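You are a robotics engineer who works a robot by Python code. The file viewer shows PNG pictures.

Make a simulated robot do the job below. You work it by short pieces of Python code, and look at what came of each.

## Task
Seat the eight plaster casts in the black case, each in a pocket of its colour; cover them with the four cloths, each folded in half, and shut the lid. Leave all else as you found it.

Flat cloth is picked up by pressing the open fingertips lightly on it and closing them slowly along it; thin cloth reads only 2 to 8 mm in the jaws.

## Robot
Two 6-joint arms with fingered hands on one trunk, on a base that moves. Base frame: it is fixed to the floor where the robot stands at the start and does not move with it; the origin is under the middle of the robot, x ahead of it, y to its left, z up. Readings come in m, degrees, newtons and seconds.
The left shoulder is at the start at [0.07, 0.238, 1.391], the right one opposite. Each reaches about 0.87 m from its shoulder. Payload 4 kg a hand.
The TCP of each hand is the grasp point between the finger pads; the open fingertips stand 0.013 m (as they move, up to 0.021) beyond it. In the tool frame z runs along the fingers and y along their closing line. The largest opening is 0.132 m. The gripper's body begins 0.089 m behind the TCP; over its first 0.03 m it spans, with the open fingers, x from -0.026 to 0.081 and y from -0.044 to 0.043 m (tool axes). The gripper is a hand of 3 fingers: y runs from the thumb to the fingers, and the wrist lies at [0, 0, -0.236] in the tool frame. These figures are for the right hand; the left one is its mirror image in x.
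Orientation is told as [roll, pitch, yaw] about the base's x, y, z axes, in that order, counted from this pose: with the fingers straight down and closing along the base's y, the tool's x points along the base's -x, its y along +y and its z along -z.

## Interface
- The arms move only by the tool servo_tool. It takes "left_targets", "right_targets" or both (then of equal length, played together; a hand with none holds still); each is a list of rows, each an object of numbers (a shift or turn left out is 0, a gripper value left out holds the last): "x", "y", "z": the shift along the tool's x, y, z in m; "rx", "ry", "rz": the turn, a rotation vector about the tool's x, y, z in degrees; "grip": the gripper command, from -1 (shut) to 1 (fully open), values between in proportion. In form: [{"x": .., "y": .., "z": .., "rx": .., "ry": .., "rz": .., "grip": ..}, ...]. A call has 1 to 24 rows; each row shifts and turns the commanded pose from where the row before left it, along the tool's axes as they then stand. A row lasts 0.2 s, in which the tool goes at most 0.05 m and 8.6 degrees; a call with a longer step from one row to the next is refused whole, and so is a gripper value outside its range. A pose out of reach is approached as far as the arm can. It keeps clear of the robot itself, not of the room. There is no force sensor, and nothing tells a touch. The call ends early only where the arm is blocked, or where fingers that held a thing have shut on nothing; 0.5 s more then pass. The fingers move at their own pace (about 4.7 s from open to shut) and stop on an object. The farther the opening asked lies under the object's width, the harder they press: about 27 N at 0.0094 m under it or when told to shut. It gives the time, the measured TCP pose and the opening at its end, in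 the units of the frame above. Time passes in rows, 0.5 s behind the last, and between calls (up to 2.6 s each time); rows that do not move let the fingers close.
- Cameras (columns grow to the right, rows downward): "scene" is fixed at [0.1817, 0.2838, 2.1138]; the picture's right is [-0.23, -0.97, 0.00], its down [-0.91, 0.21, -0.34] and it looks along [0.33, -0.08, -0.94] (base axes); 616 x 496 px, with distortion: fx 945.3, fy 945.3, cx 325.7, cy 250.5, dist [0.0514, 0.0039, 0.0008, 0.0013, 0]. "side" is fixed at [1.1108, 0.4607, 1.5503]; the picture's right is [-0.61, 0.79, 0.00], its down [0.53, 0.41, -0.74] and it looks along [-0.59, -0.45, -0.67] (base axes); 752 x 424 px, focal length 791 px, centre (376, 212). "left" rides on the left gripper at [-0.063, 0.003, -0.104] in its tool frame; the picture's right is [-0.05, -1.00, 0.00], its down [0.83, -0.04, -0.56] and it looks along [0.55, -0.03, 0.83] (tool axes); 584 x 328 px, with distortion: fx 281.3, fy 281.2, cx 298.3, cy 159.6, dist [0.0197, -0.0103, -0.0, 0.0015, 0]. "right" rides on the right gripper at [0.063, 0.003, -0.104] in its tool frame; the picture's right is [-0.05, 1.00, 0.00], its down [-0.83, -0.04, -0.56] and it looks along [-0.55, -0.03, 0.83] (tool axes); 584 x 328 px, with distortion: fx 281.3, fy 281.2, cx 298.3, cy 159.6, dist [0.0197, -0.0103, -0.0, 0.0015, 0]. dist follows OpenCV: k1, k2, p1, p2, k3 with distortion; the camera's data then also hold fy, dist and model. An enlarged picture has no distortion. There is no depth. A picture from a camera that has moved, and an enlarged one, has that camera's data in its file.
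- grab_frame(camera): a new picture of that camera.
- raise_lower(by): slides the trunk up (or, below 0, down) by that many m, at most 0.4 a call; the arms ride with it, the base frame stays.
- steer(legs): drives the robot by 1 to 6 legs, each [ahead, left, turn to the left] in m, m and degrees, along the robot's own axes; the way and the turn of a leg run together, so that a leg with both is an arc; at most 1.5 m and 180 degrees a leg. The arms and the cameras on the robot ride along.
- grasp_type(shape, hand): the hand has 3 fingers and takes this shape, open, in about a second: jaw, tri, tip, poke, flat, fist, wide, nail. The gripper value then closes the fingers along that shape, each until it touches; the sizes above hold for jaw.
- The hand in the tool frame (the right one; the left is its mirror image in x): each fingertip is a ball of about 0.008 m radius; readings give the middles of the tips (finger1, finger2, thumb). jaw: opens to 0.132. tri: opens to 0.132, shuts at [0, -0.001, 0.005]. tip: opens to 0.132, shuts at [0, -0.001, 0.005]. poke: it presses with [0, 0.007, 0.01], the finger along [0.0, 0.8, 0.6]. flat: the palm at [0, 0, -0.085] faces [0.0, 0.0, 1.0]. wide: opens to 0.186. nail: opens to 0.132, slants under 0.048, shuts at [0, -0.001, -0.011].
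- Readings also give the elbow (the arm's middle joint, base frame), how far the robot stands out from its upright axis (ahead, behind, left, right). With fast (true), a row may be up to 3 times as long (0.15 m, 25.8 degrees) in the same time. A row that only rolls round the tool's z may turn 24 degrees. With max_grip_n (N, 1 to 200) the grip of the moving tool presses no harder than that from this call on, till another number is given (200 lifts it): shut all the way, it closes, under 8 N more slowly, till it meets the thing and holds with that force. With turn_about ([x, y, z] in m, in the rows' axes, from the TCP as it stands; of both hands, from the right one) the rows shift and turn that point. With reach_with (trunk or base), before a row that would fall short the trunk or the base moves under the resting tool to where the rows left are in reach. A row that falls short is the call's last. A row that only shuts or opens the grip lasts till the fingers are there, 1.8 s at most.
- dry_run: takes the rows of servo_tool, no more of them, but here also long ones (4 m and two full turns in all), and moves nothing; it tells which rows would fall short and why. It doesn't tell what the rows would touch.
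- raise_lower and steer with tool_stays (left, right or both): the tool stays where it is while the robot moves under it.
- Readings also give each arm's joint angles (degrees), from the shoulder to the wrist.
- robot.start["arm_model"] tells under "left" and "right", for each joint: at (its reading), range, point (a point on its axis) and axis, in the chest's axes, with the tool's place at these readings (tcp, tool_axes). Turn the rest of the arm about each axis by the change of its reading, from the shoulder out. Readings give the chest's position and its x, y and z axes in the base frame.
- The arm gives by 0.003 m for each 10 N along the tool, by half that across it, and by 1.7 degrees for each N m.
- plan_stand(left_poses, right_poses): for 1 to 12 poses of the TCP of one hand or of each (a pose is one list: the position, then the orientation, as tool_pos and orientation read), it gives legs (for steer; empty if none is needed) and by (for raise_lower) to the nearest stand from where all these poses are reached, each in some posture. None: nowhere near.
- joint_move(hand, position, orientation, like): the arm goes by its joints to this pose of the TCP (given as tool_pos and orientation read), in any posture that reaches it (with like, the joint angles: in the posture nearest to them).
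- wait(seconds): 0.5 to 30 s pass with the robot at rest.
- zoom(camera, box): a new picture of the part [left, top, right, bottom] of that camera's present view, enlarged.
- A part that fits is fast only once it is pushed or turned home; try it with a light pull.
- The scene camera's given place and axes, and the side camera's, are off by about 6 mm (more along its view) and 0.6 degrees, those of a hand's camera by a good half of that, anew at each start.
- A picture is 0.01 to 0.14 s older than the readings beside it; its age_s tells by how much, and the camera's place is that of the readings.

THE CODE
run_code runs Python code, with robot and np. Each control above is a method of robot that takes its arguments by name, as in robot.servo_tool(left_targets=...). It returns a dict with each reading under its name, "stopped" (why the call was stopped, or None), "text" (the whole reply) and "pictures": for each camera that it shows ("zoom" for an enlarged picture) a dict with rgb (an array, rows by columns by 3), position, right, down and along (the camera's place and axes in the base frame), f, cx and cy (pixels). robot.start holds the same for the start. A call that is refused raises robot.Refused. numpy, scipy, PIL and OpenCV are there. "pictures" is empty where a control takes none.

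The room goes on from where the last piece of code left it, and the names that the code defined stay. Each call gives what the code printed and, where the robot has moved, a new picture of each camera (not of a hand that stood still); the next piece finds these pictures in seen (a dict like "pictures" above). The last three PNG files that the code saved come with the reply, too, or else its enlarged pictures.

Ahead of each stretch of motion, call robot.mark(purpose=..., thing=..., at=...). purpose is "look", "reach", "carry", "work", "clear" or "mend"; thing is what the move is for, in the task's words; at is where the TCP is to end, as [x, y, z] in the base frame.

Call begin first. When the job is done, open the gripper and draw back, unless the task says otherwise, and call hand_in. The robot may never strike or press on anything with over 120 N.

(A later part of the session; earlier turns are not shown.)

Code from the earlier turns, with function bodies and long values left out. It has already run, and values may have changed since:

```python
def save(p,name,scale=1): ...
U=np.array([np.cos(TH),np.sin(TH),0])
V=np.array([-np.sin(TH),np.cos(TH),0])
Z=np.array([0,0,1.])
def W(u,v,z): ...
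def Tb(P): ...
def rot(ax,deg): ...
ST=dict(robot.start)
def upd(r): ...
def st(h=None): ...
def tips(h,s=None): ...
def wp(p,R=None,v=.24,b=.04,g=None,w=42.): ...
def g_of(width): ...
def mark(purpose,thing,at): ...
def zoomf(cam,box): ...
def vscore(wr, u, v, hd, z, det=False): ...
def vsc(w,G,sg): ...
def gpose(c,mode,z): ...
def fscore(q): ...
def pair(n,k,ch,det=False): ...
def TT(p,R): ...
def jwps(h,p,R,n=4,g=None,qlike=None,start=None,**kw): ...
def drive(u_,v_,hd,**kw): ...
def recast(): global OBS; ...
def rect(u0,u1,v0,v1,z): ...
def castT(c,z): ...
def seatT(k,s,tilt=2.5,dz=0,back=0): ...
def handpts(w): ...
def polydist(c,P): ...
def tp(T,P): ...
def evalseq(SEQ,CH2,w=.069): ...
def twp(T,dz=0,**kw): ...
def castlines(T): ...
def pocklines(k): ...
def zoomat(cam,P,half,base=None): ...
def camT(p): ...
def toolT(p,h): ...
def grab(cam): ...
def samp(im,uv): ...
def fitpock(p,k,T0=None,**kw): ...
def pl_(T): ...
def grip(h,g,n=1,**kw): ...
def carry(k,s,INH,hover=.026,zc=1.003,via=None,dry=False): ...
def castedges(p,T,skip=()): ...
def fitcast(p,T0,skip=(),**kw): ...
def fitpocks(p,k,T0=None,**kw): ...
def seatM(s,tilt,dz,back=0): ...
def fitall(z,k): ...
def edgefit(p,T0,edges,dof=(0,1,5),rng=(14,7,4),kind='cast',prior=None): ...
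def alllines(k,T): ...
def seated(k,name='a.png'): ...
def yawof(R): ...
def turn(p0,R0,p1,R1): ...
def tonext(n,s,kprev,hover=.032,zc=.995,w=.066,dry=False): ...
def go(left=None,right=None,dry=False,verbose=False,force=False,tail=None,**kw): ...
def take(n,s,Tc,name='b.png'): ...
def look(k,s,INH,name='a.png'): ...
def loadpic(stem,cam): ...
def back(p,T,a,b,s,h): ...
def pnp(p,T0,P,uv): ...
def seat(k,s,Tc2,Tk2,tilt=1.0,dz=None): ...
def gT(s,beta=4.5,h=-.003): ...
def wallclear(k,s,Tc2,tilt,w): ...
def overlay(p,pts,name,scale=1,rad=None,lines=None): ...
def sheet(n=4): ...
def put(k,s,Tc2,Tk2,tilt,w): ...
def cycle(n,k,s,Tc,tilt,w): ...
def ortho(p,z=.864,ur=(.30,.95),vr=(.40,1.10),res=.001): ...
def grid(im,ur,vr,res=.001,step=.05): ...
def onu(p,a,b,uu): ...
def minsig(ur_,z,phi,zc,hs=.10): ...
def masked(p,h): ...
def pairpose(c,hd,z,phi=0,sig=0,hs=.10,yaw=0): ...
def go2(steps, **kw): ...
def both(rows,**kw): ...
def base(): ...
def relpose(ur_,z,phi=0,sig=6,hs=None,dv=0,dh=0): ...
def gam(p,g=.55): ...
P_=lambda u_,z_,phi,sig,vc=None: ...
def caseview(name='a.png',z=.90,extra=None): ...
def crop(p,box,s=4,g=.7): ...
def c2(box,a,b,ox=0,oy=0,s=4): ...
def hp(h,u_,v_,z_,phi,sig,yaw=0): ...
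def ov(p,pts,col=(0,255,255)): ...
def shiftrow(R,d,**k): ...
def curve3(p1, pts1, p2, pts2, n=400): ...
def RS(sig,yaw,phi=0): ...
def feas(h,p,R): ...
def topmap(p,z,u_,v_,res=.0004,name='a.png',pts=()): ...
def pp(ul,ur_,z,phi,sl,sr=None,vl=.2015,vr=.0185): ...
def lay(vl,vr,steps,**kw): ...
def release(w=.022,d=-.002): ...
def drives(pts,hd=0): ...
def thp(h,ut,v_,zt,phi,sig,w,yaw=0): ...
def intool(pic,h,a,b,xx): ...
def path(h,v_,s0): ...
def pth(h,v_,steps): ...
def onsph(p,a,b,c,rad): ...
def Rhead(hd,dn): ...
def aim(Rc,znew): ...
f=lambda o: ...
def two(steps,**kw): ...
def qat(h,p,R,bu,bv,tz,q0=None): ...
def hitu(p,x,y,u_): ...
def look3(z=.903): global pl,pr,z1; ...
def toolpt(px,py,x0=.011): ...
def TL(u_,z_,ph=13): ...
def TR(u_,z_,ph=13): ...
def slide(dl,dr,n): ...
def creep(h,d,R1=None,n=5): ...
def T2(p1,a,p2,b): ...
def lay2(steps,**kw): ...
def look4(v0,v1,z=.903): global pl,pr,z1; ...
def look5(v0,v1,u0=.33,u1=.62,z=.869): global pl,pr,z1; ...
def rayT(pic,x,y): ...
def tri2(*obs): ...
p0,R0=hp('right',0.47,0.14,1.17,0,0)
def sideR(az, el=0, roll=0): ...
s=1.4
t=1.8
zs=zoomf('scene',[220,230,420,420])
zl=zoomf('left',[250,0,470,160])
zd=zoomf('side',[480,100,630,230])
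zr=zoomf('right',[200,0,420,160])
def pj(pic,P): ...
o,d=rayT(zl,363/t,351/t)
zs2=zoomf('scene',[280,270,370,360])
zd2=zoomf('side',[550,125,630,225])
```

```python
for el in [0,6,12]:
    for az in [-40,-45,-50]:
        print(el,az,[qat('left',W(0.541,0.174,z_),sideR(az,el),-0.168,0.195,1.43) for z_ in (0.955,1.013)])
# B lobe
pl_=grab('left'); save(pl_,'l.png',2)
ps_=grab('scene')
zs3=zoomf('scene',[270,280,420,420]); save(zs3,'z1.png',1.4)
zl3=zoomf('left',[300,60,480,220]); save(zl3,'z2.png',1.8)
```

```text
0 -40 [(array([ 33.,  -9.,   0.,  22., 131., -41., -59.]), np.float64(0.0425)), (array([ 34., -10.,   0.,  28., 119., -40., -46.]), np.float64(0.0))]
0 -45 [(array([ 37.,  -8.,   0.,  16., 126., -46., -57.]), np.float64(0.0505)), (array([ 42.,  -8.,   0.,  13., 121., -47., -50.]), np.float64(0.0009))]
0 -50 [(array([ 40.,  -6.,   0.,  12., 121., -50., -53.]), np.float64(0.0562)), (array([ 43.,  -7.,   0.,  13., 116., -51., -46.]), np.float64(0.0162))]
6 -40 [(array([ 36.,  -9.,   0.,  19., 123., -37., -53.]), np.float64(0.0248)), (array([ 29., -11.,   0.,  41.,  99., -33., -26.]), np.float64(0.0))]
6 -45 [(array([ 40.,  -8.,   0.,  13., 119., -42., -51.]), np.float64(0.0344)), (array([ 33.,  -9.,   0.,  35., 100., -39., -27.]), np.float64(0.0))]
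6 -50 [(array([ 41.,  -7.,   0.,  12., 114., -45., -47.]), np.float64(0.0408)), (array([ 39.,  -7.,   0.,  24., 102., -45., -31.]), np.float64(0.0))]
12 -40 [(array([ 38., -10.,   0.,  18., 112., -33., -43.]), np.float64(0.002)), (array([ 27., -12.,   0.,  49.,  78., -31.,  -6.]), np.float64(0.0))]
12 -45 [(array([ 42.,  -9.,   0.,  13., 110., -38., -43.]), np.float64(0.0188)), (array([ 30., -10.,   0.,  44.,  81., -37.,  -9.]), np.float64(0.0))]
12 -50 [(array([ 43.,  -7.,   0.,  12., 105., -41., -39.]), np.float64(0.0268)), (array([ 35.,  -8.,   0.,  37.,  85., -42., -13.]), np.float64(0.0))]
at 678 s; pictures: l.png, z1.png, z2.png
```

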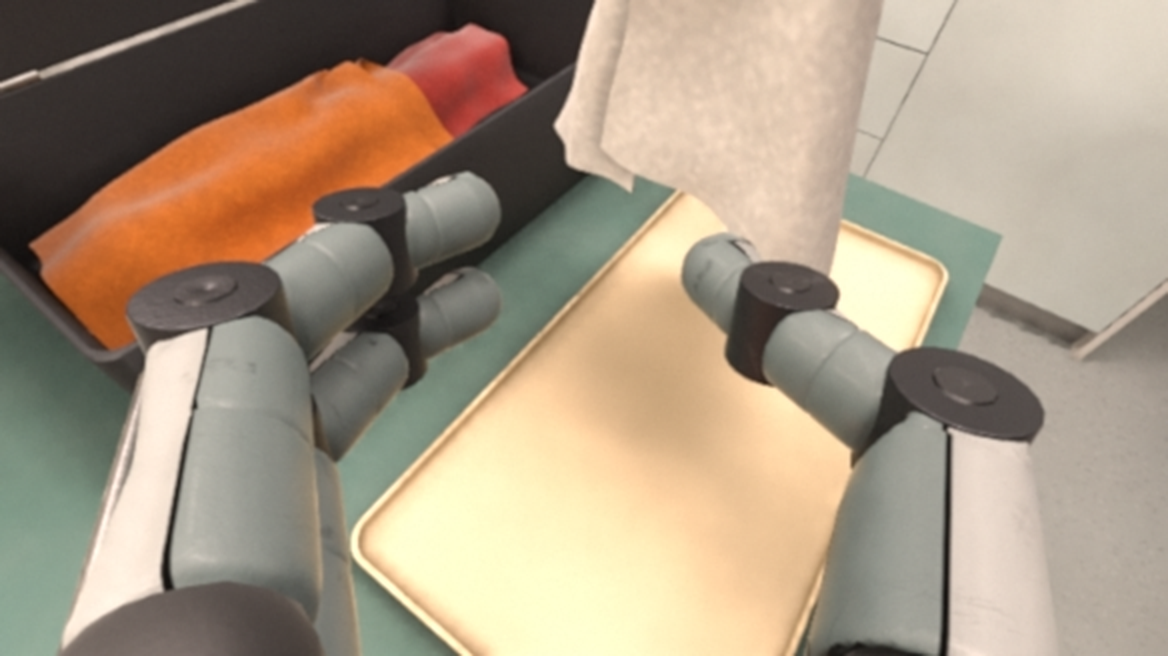

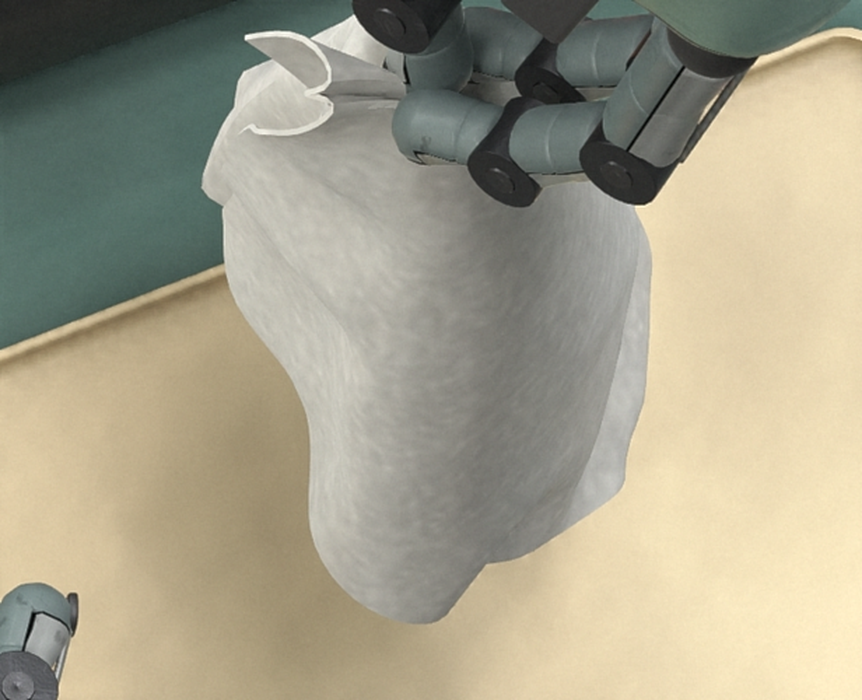

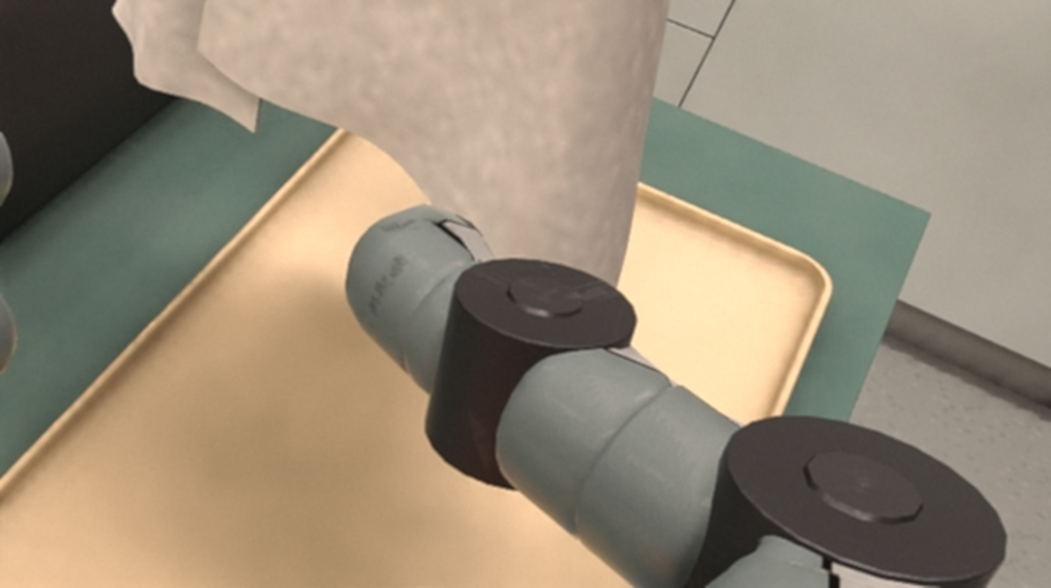

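```python
o,d=rayT(zd,352/s,522/s)
for k in np.arange(0.9,1.06,0.02):
    T=Tb(o+k*d); print(np.round(T,3), round(np.linalg.norm(T-[0.48,0.14,1.177]),3))
def tiltR(az,ang,yaw):
    dirv=np.cos(np.radians(az))*U+np.sin(np.radians(az))*V
    ax=np.cross(-Z,dirv)
    return rot(ax,ang)@rot(Z,yaw)@R0
for pos in [(0.53,0.10,1.22),(0.55,0.12,1.24),(0.55,0.07,1.24)]:
  for az in [-10,10]:
    for ang in [25,35]:
        R=tiltR(az,ang,-70)
        print(pos,az,ang,qat('right',W(*pos),R,-0.168,0.195,1.43)[0])
for pos in [(0.49,0.13,1.08),(0.51,0.15,1.10),(0.51,0.10,1.10)]:
    for az in [-55,-65,-75]:
        print(pos,az,qat('left',W(*pos),sideR(az,15),-0.168,0.195,1.43))
```

```text
[0.517 0.121 0.951] 0.229
[0.502 0.117 0.938] 0.241
[0.488 0.113 0.925] 0.254
[0.474 0.109 0.911] 0.267
[0.459 0.104 0.898] 0.282
[0.445 0.1   0.885] 0.297
[0.431 0.096 0.872] 0.313
[0.416 0.091 0.858] 0.329
[0.402 0.087 0.845] 0.345
(0.53, 0.1, 1.22) -10 25 [  54.  -20.    0.   70.  -22. -101.   75.]
(0.53, 0.1, 1.22) -10 35 [ 46. -24.   0.  80. -30. -93.  72.]
(0.53, 0.1, 1.22) 10 25 [  53.  -16.    0.   73.  -10. -102.   77.]
(0.53, 0.1, 1.22) 10 35 [ 45. -18.   0.  84. -12. -95.  74.]
(0.55, 0.12, 1.24) -10 25 [ 61. -21.   0.  60. -21. -99.  79.]
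(0.55, 0.12, 1.24) -10 35 [ 52. -24.   0.  72. -29. -92.  75.]
(0.55, 0.12, 1.24) 10 25 [ 60. -17.   0.  64. -10. -99.  79.]
(0.55, 0.12, 1.24) 10 35 [ 51. -19.   0.  77. -13. -93.  76.]
(0.55, 0.07, 1.24) -10 25 [  59.  -16.    0.   65.  -17. -101.   75.]
(0.55, 0.07, 1.24) -10 35 [ 51. -19.   0.  77. -24. -94.  72.]
(0.55, 0.07, 1.24) 10 25 [  58.  -12.    0.   68.   -6. -102.   76.]
(0.55, 0.07, 1.24) 10 35 [ 50. -13.   0.  80.  -7. -96.  75.]
(0.49, 0.13, 1.08) -55 (array([ 22., -15.,   0.,  70.,  55., -53.,  15.]), np.float64(0.0))
(0.49, 0.13, 1.08) -65 (array([ 30., -11.,   0.,  60.,  63., -61.,   8.]), np.float64(0.0))
(0.49, 0.13, 1.08) -75 (array([ 39.,  -8.,   0.,  44.,  70., -68.,  -1.]), np.float64(0.0))
(0.51, 0.15, 1.1) -55 (array([ 26., -12.,   0.,  69.,  57., -54.,  18.]), np.float64(0.0))
(0.51, 0.15, 1.1) -65 (array([ 34.,  -9.,   0.,  58.,  65., -62.,  10.]), np.float64(0.0))
(0.51, 0.15, 1.1) -75 (array([ 44.,  -6.,   0.,  40.,  72., -70.,  -1.]), np.float64(0.0))
(0.51, 0.1, 1.1) -55 (array([ 28., -18.,   0.,  64.,  52., -50.,  17.]), np.float64(0.0))
(0.51, 0.1, 1.1) -65 (array([ 35., -14.,   0.,  53.,  61., -58.,   9.]), np.float64(0.0))
(0.51, 0.1, 1.1) -75 (array([ 46., -11.,   0.,  35.,  70., -65.,  -2.]), np.float64(0.0))
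at 678 s; pictures: none, as the robot has not moved
```

```python
mark('mend','white cloth',W(0.478,0.24,1.115))
RR2=tiltR(15,30,-75)
go(left=[wp(W(0.478,0.24,1.115),sideR(-70,15),v=.06,g=g_of(0.024))],right=[wp(W(0.55,0.11,1.24),RR2,v=.06,w=32.)])
st()
zs=zoomf('scene',[260,170,420,340]); save(zs,'z1.png',1.4)
zl=zoomf('left',[170,0,430,180]); save(zl,'z2.png',1.8)
zr=zoomf('right',[120,0,400,200]); save(zr,'z3.png',1.8)
```

```text
left 14 rows; ik err 0.0000 margin 26 q2min 3 q4min 67 |q6|min 61 step 1 shelf 0.268 end [ 30.   3.   0.  67.  74. -74.  12.]
right 14 rows; ik err 0.0000 margin 4 q2min -16 q4min 56 |q6|min 97 step 6 shelf 0.121 end [ 55. -16.   0.  72.  -7. -97.  83.]
left at [0.4779 0.2401 1.1151] err mm [-0.1  0.1  0.1] w 0.0241 t 681.0
right at [0.5495 0.1101 1.2396] err mm [-0.5  0.1 -0.4] w 0.0 t 681.0
left T [0.4779 0.2401 1.1151] ori [0.0, -75.2, -62.6] w 0.0241 q [28.8, 2.4, 0.0, 69.1, 74.1, -73.7, 12.8]
right T [0.5495 0.1101 1.2396] ori [0.4, 29.9, -157.5] w 0.0 q [54.2, -15.9, 0.0, 73.5, -7.3, -98.4, 82.4]
t 681.0 base [-0.1912, 0.1721, 7.1] chest [-0.19, 0.1745, 1.4301]
at 682 s; pictures: scene, right, left, side, z1.png, z2.png, z3.png
```

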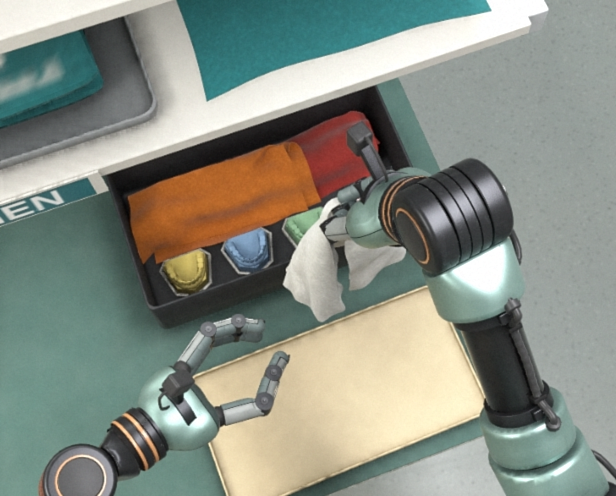

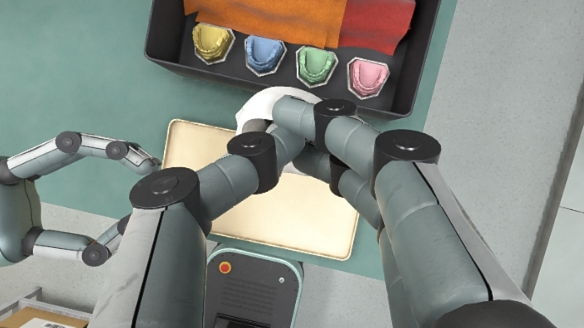

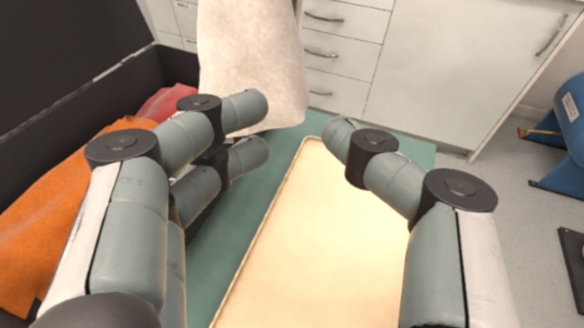

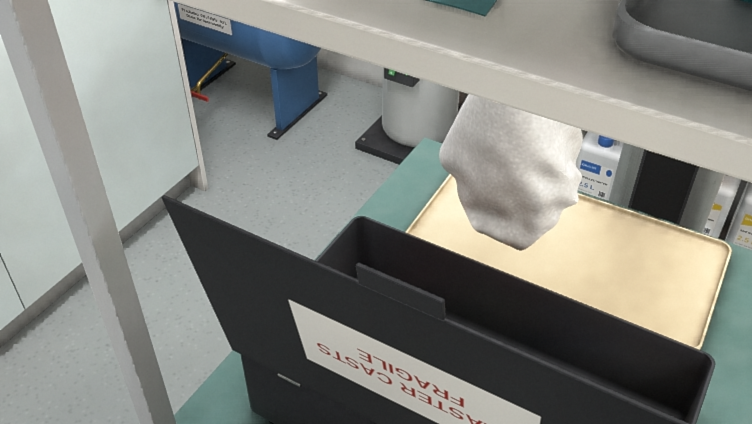

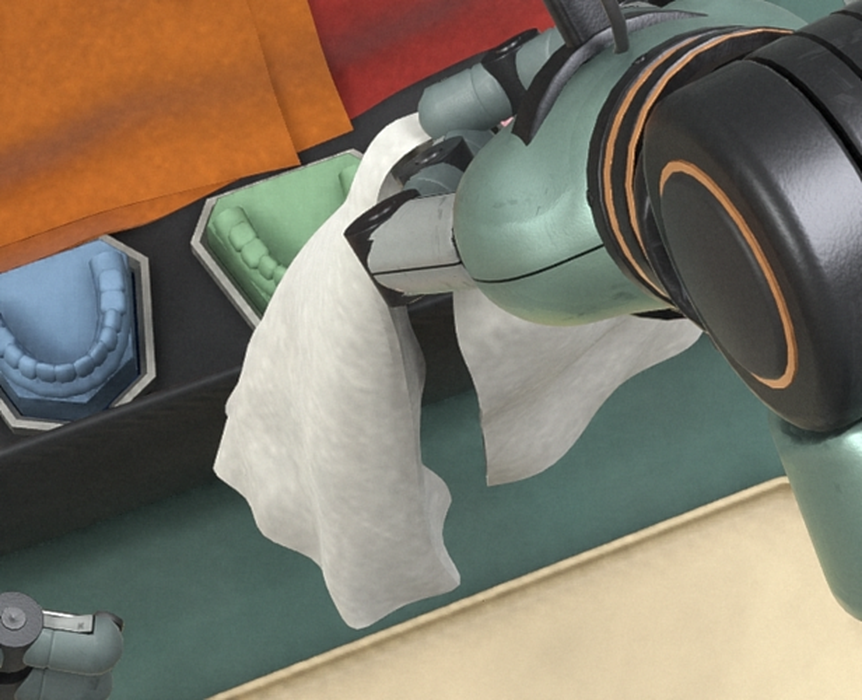

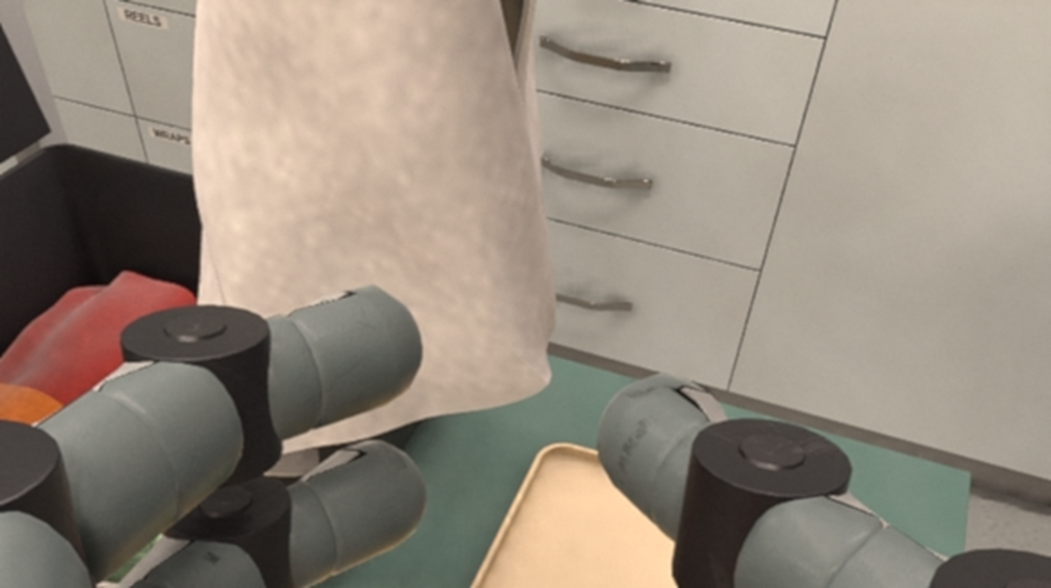

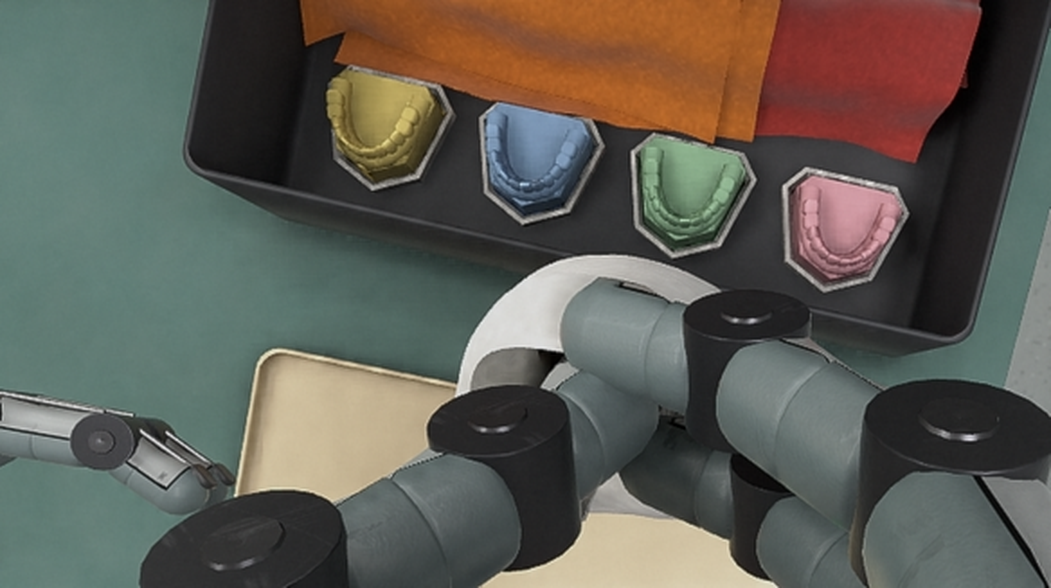

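```python
zd=zoomf('side',[430,90,620,260]); save(zd,'z2.png',1.4)
for a in [(355,628),(458,585),(450,497),(488,485),(215,470),(320,565),(262,535)]:
    for b in [(549,378),(553,330),(420,420),(283,447),(198,303)]:
        P,e=tri2((zs,a[0]/s,a[1]/s),(zl,b[0]/t,b[1]/t))
        if e[0]<4: print(a,b,P,e,round(np.linalg.norm(P-[0.55,0.11,1.236]),3))
```

```text
(355, 628) (549, 378) [0.4949 0.1699 1.0699] [0.1, 0.1] 0.185
(355, 628) (553, 330) [0.4929 0.1712 1.0838] [1.5, 1.5] 0.174
(458, 585) (549, 378) [0.5048 0.1354 1.0397] [0.2, 0.2] 0.203
(458, 585) (553, 330) [0.5022 0.1375 1.0572] [2.2, 2.2] 0.187
(215, 470) (283, 447) [0.5597 0.1876 1.0395] [2.4, 2.4] 0.211
(320, 565) (420, 420) [0.5246 0.1711 1.0462] [2.1, 2.1] 0.201
at 685 s; pictures: z2.png
```

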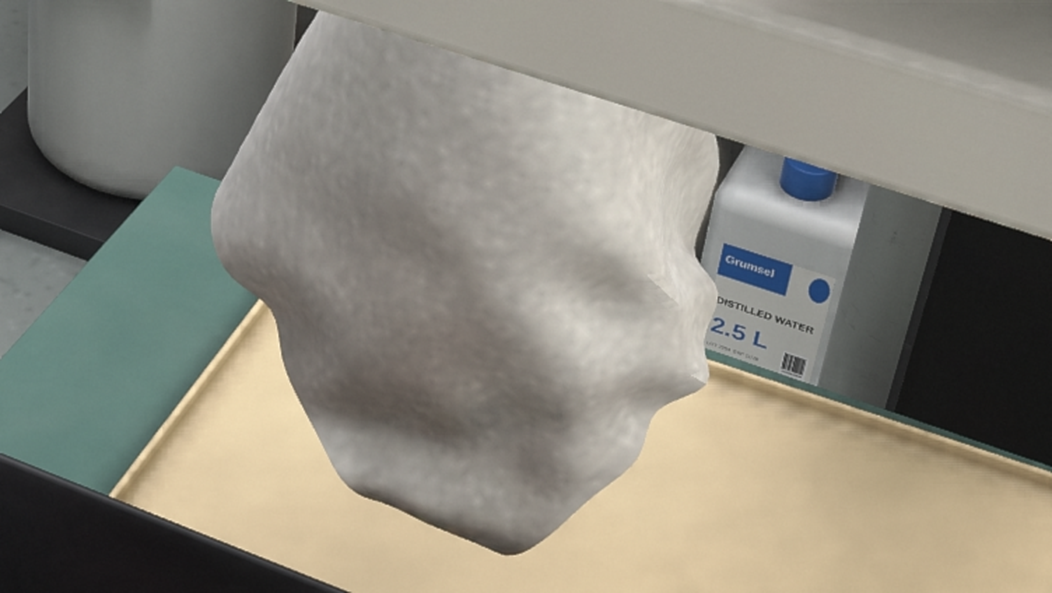

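```python
mark('mend','white cloth',W(0.55,0.11,1.24))
RR3=tiltR(17,30,-112)
go(right=[wp(W(0.55,0.11,1.24),RR3,v=.06,w=32.)])
zs=zoomf('scene',[250,180,410,340]); save(zs,'z1.png',1.4)
zl=zoomf('left',[130,0,430,200]); save(zl,'z2.png',1.8)
zd=zoomf('side',[450,90,640,260]); save(zd,'z3.png',1.4)
```

```text
right 8 rows; ik err 0.0000 margin 7 q2min -16 q4min 72 |q6|min 98 step 6 shelf 0.163 end [ 55. -15.   0.  72.  -5. -98. 120.]
right at [0.5503 0.1094 1.2398] err mm [ 0.3 -0.6 -0.2] w 0.0 t 686.9
at 688 s; pictures: scene, right, side, z1.png, z2.png, z3.png
```

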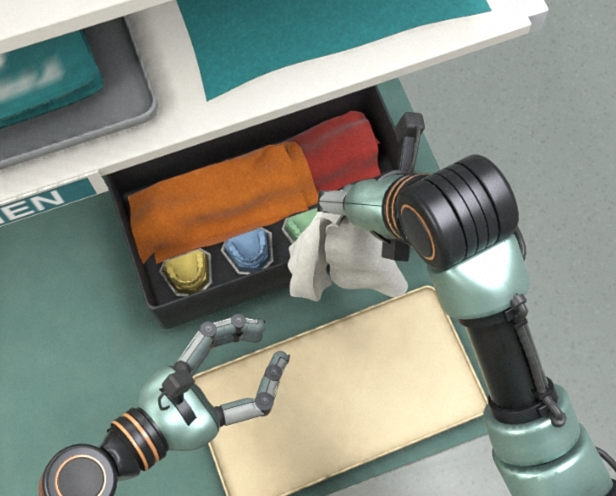

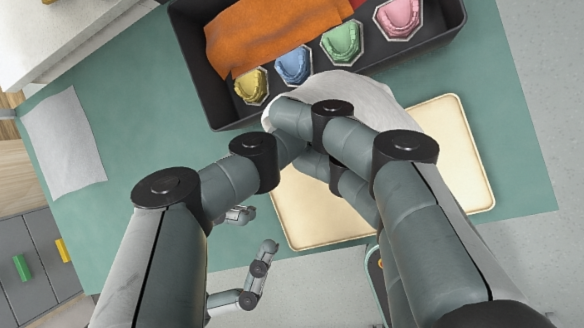

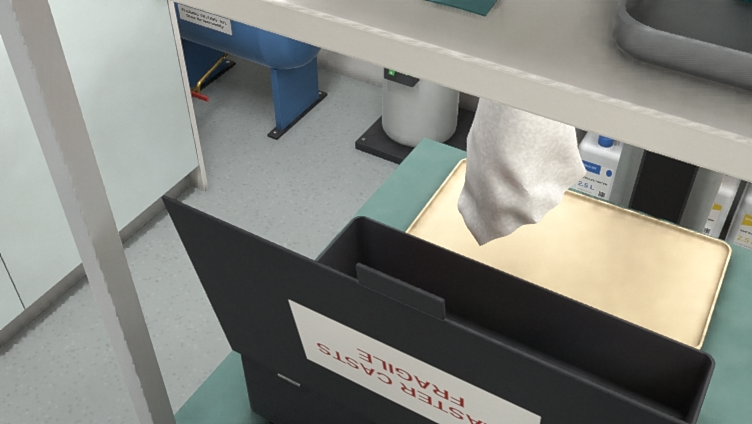

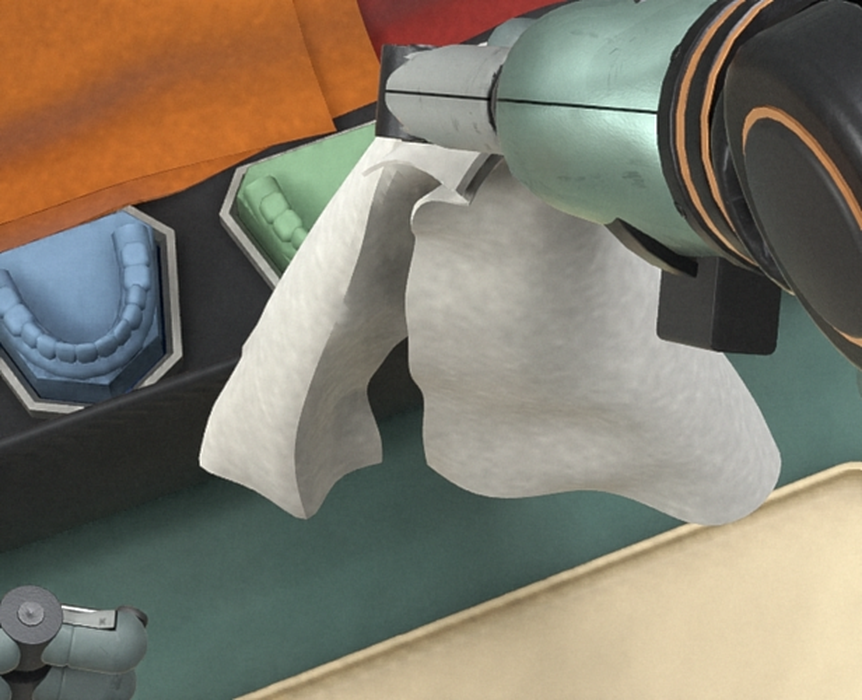

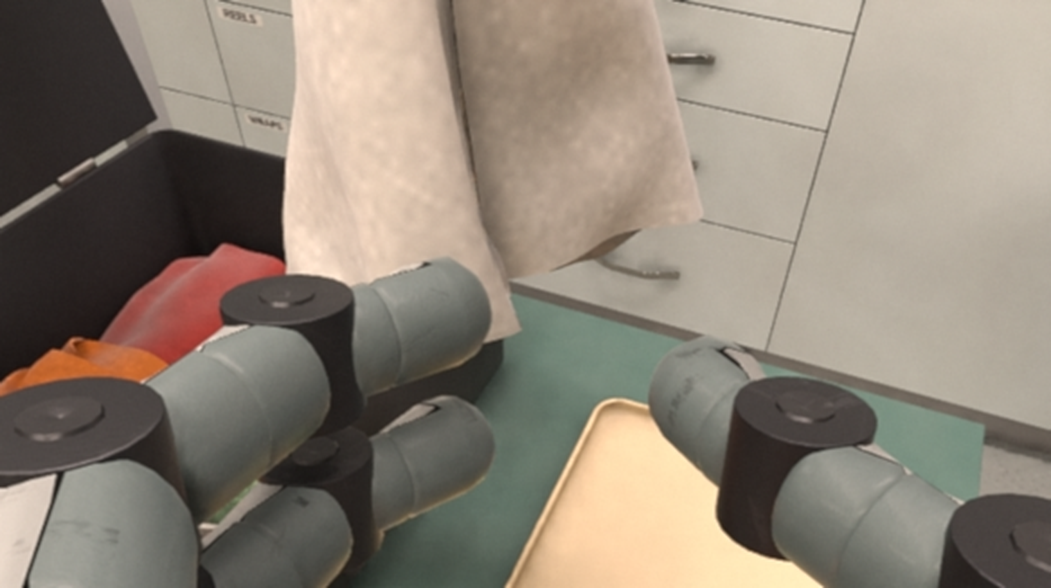

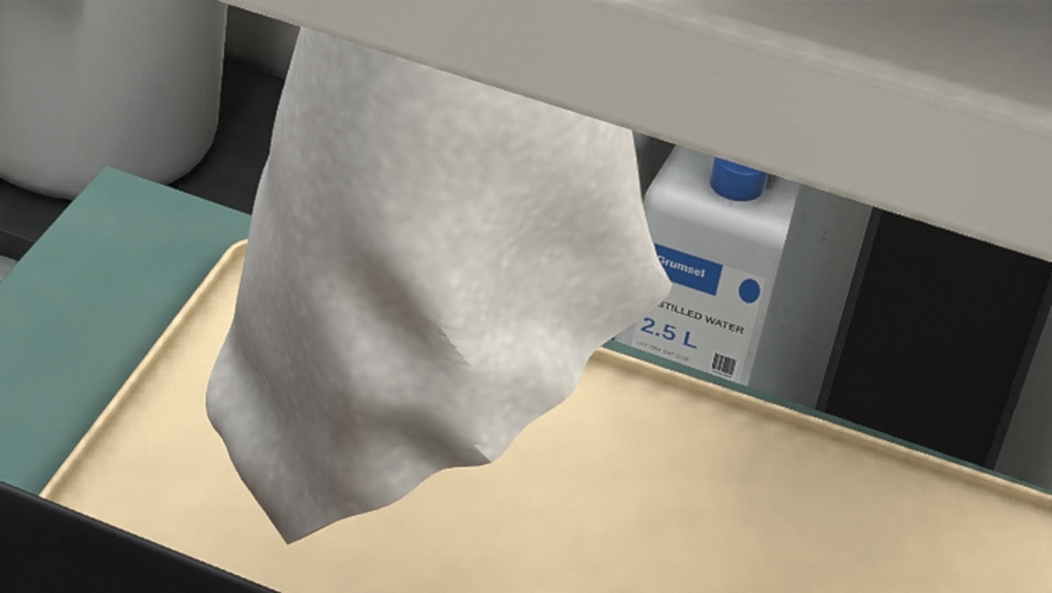

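```python
print('w',tri2((zs,200/s,465/s),(zd,670/s,288/s)))
print('A1',tri2((zs,307/s,518/s),(zl,521/t,331/t)))
print('C?',tri2((zs,428/s,464/s),(zl,510/t,279/t)), tri2((zs,510/s,497/s),(zl,560/t,266/t)))
print('Cfl',tri2((zs,720/s,525/s),(zl,701/t,218/t)))
print('L',tri2((zs,243/s,350/s),(zd,575/s,392/s)))
for z_ in (1.04,1.05,1.06):
    o,d=rayT(zs,382/s,460/s); P=o+d*(z_-o[2])/d[2]; print('A',np.round(Tb(P),4), np.round(pj(zl,P)*t))
# ridge A1 higher up
for a,b in [((297,440),(484,230)),((322,355),(462,110))]:
    print('ridge',tri2((zs,a[0]/s,a[1]/s),(zl,b[0]/t,b[1]/t)))
print(tips('left'))
for az in (-45,-50,-55,-60):
    print(az,qat('left',W(0.537,0.160,1.08),sideR(az,12),-0.168,0.195,1.43))
```

```text
w (array([0.5549, 0.1981, 1.0692]), [4.4, 4.4])
A1 (array([0.5206, 0.1805, 1.0755]), [7.6, 7.6])
C? (array([0.5338, 0.1448, 1.0604]), [1.8, 1.8]) (array([0.5219, 0.1277, 1.056 ]), [1.3, 1.3])
Cfl (array([0.4934, 0.0776, 1.0522]), [0.9, 0.9])
L (array([0.5869, 0.1804, 1.0503]), [1.0, 1.0])
A [0.5474 0.1542 1.04  ] [451. 339.]
A [0.5443 0.1552 1.05  ] [457. 317.]
A [0.5412 0.1562 1.06  ] [463. 294.]
ridge (array([0.5331, 0.1762, 1.0978]), [9.0, 9.0])
ridge (array([0.5449, 0.1632, 1.1178]), [10.0, 10.0])
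[[0.4644 0.3002 1.1258]
 [0.4622 0.3061 1.1025]
 [0.427  0.2854 1.1144]]
-45 (array([ 26., -13.,   0.,  63.,  60., -41.,  13.]), np.float64(0.0))
-50 (array([ 29., -11.,   0.,  59.,  65., -45.,   9.]), np.float64(0.0))
-55 (array([ 32.,  -9.,   0.,  54.,  70., -50.,   5.]), np.float64(0.0))
-60 (array([ 37.,  -8.,   0.,  47.,  74., -54.,   1.]), np.float64(0.0))
at 688 s; pictures: none, as the robot has not moved
```

```python
zs=zoomf('scene',[270,210,370,310]); save(zs,'z1.png',1.4)
zl=zoomf('left',[170,20,350,150]); save(zl,'z2.png',1.8)
zd=zoomf('side',[500,100,620,220]); save(zd,'z3.png',1.4)
```

```text
at 690 s; pictures: z1.png, z2.png, z3.png
```

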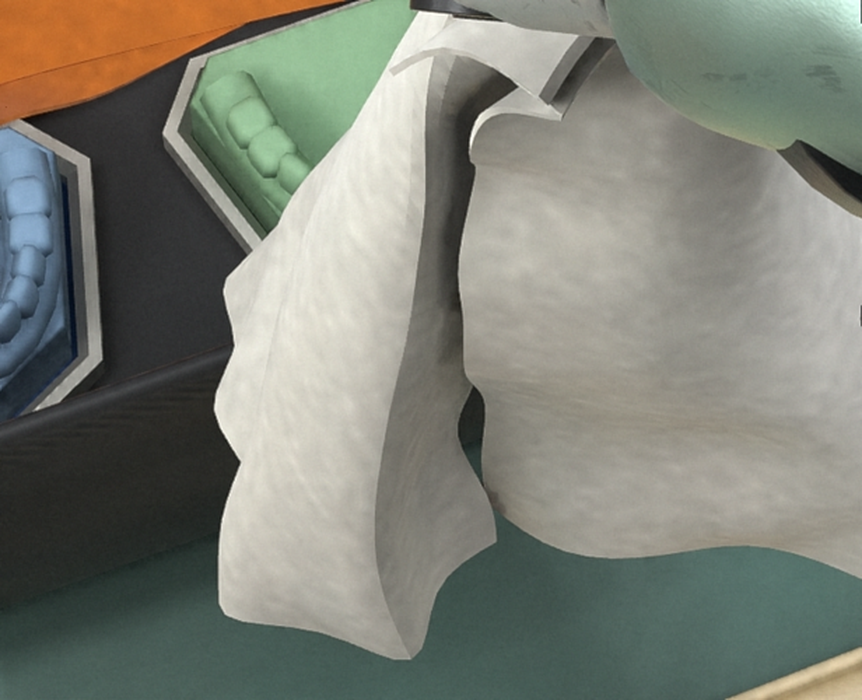

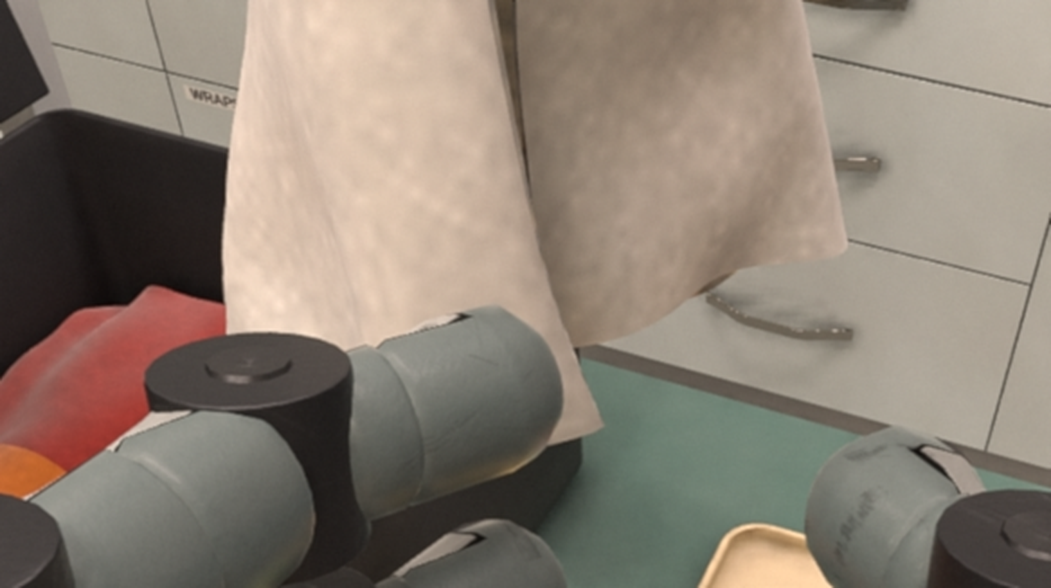

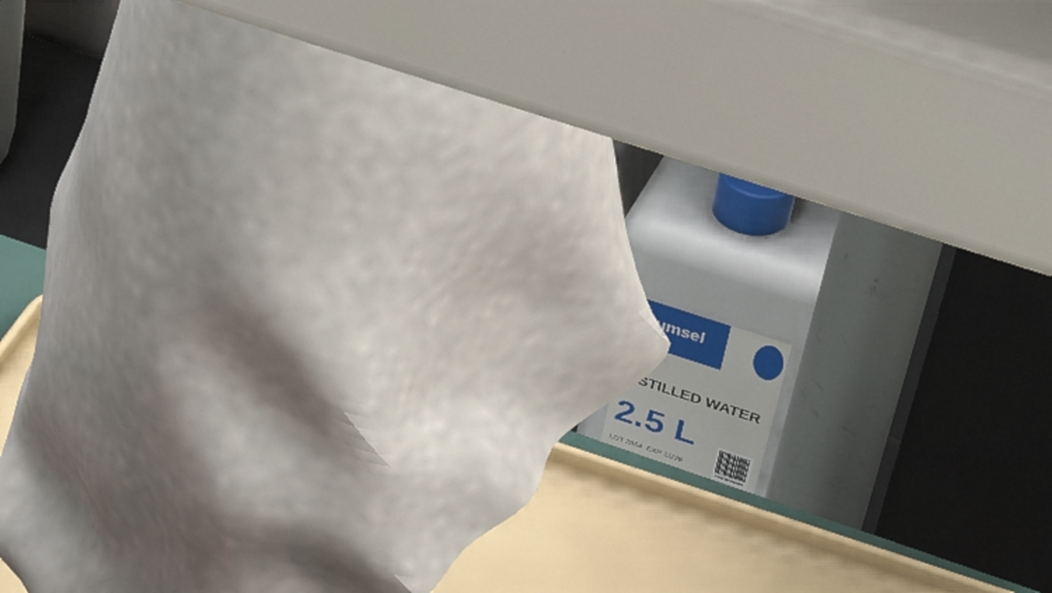

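```python
print('w',tri2((zs,222/s,610/s),(zd,668/s,345/s)))
print('A1',tri2((zs,408/s,659/s),(zl,603/t,426/t)))
print('L',tri2((zs,215/s,410/s),(zd,530/s,502/s)))
for a,b in [((376,520),(548,290)),((395,370),(528,190)),((424,200),(500,40))]:
    print('ridge',tri2((zs,a[0]/s,a[1]/s),(zl,b[0]/t,b[1]/t)))
for z_ in (1.04,1.05,1.06):
    o,d=rayT(zs,496/s,541/s); P=o+d*(z_-o[2])/d[2]; print('A',np.round(Tb(P),4), np.round(pj(zl,P)*t))
print('C',tri2((zs,500/s,516/s),(zl,530/t,345/t)), tri2((zs,610/s,558/s),(zl,600/t,343/t)))
```

```text
w (array([0.5391, 0.1924, 1.0607]), [0.1, 0.1])
A1 (array([0.5202, 0.1666, 1.0602]), [0.1, 0.1])
L (array([0.578 , 0.1806, 1.0442]), [0.3, 0.3])
ridge (array([0.5341, 0.1644, 1.0835]), [3.4, 3.4])
ridge (array([0.5488, 0.1519, 1.0929]), [8.6, 8.6])
ridge (array([0.5645, 0.1374, 1.1101]), [12.8, 12.8])
A [0.5404 0.1435 1.04  ] [557. 409.]
A [0.5373 0.1446 1.05  ] [567. 376.]
A [0.5343 0.1457 1.06  ] [578. 340.]
C (array([0.5427, 0.1435, 1.0539]), [2.7, 2.7]) (array([0.5332, 0.1281, 1.0462]), [4.4, 4.4])
at 690 s; pictures: none, as the robot has not moved
```

```python
RLg=sideR(-53,15)
pg=W(0.5425,0.173,1.083)
mark('mend','white cloth',pg)
go(left=[wp(pg-0.055*RLg[:,2],RLg,v=.06,g=g_of(0.062)),wp(pg,RLg,v=.06)])
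zs=zoomf('scene',[230,210,380,350]); save(zs,'z1.png',1.4)
zl=zoomf('left',[150,20,450,220]); save(zl,'z2.png',1.8)
zd=zoomf('side',[500,100,680,220]); save(zd,'z3.png',1.4)
```

```text
left 9 rows; ik err 0.0000 margin 14 q2min -9 q4min 57 |q6|min 50 step 5 shelf 0.275 end [ 32.  -9.   0.  57.  63. -50.  12.]
left at [0.5429 0.1725 1.0832] err mm [ 0.4 -0.5  0.2] w 0.0618 t 692.5
at 692 s; pictures: scene, left, side, z1.png, z2.png, z3.png
```

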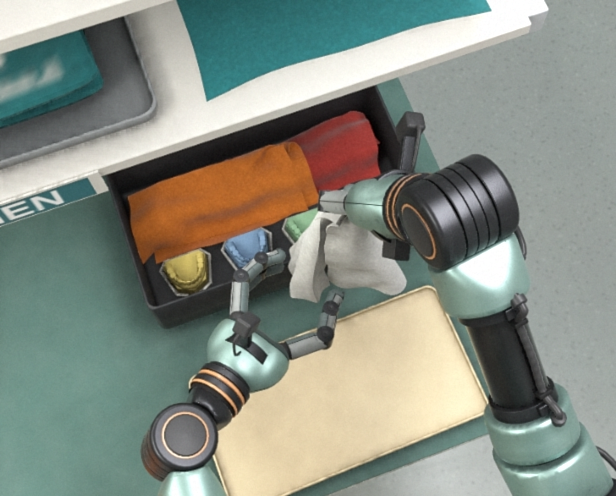

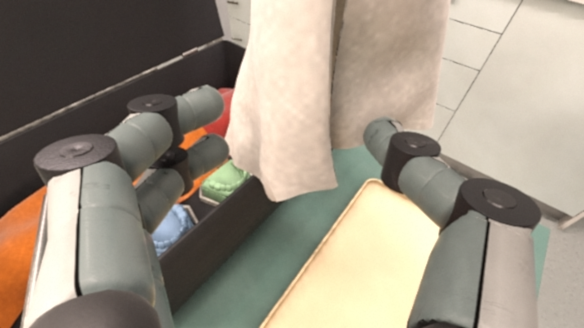

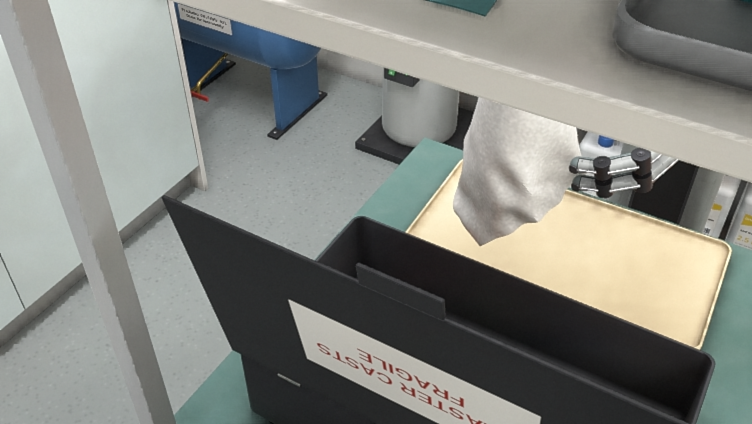

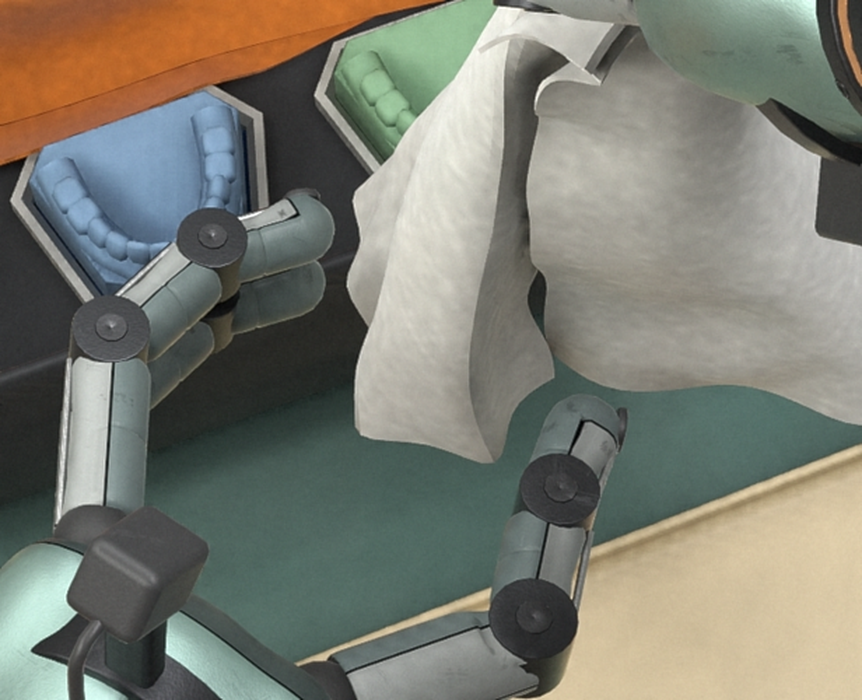

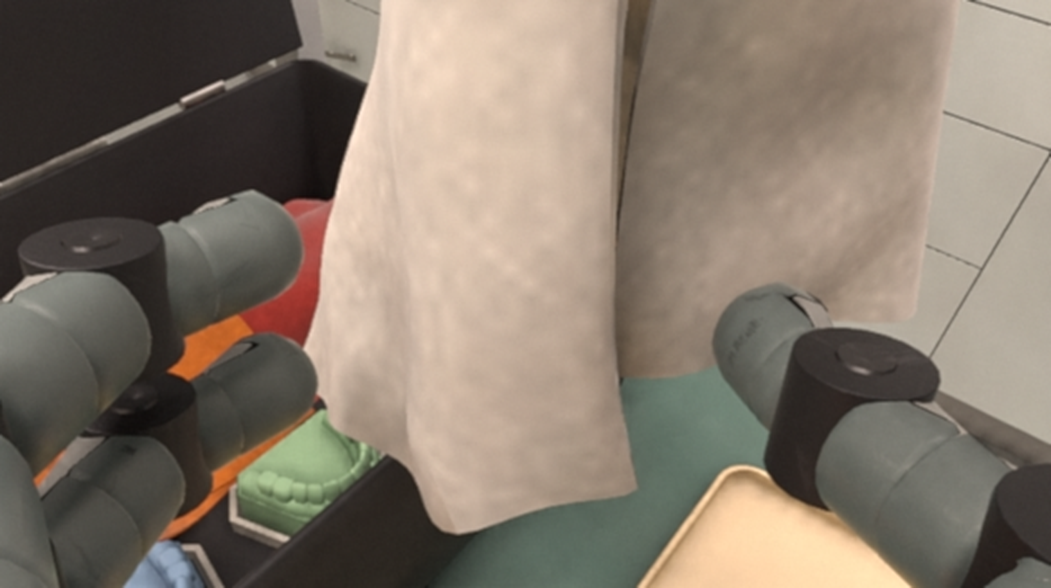

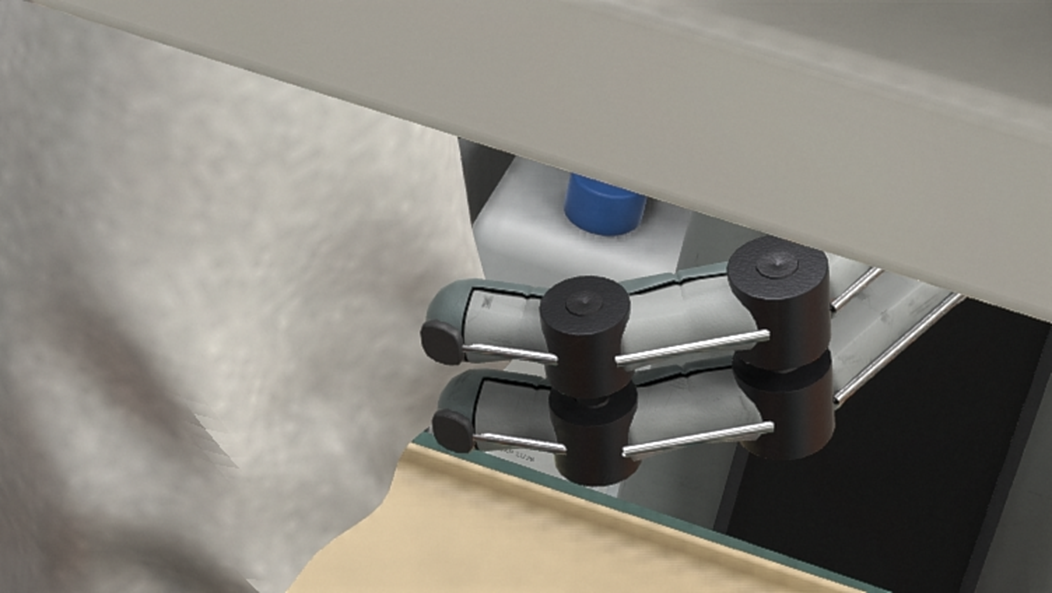

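```python
mark('mend','white cloth',pg+0.009*RLg[:,2])
r=robot.servo_tool(left_targets=[dict(z=0.0045),dict(z=0.0045),dict(grip=-1.),dict(grip=-1.),dict(grip=-1.)]); upd(r); print(r['stopped'], ST['left_gripper_width'])
zs=zoomf('scene',[230,210,380,350]); save(zs,'z1.png',1.4)
zl=zoomf('left',[150,20,450,220]); save(zl,'z2.png',1.8)
zd=zoomf('side',[500,100,680,220]); save(zd,'z3.png',1.4)
```

```text
None 0.0
at 697 s; pictures: scene, left, side, z1.png, z2.png, z3.png
```

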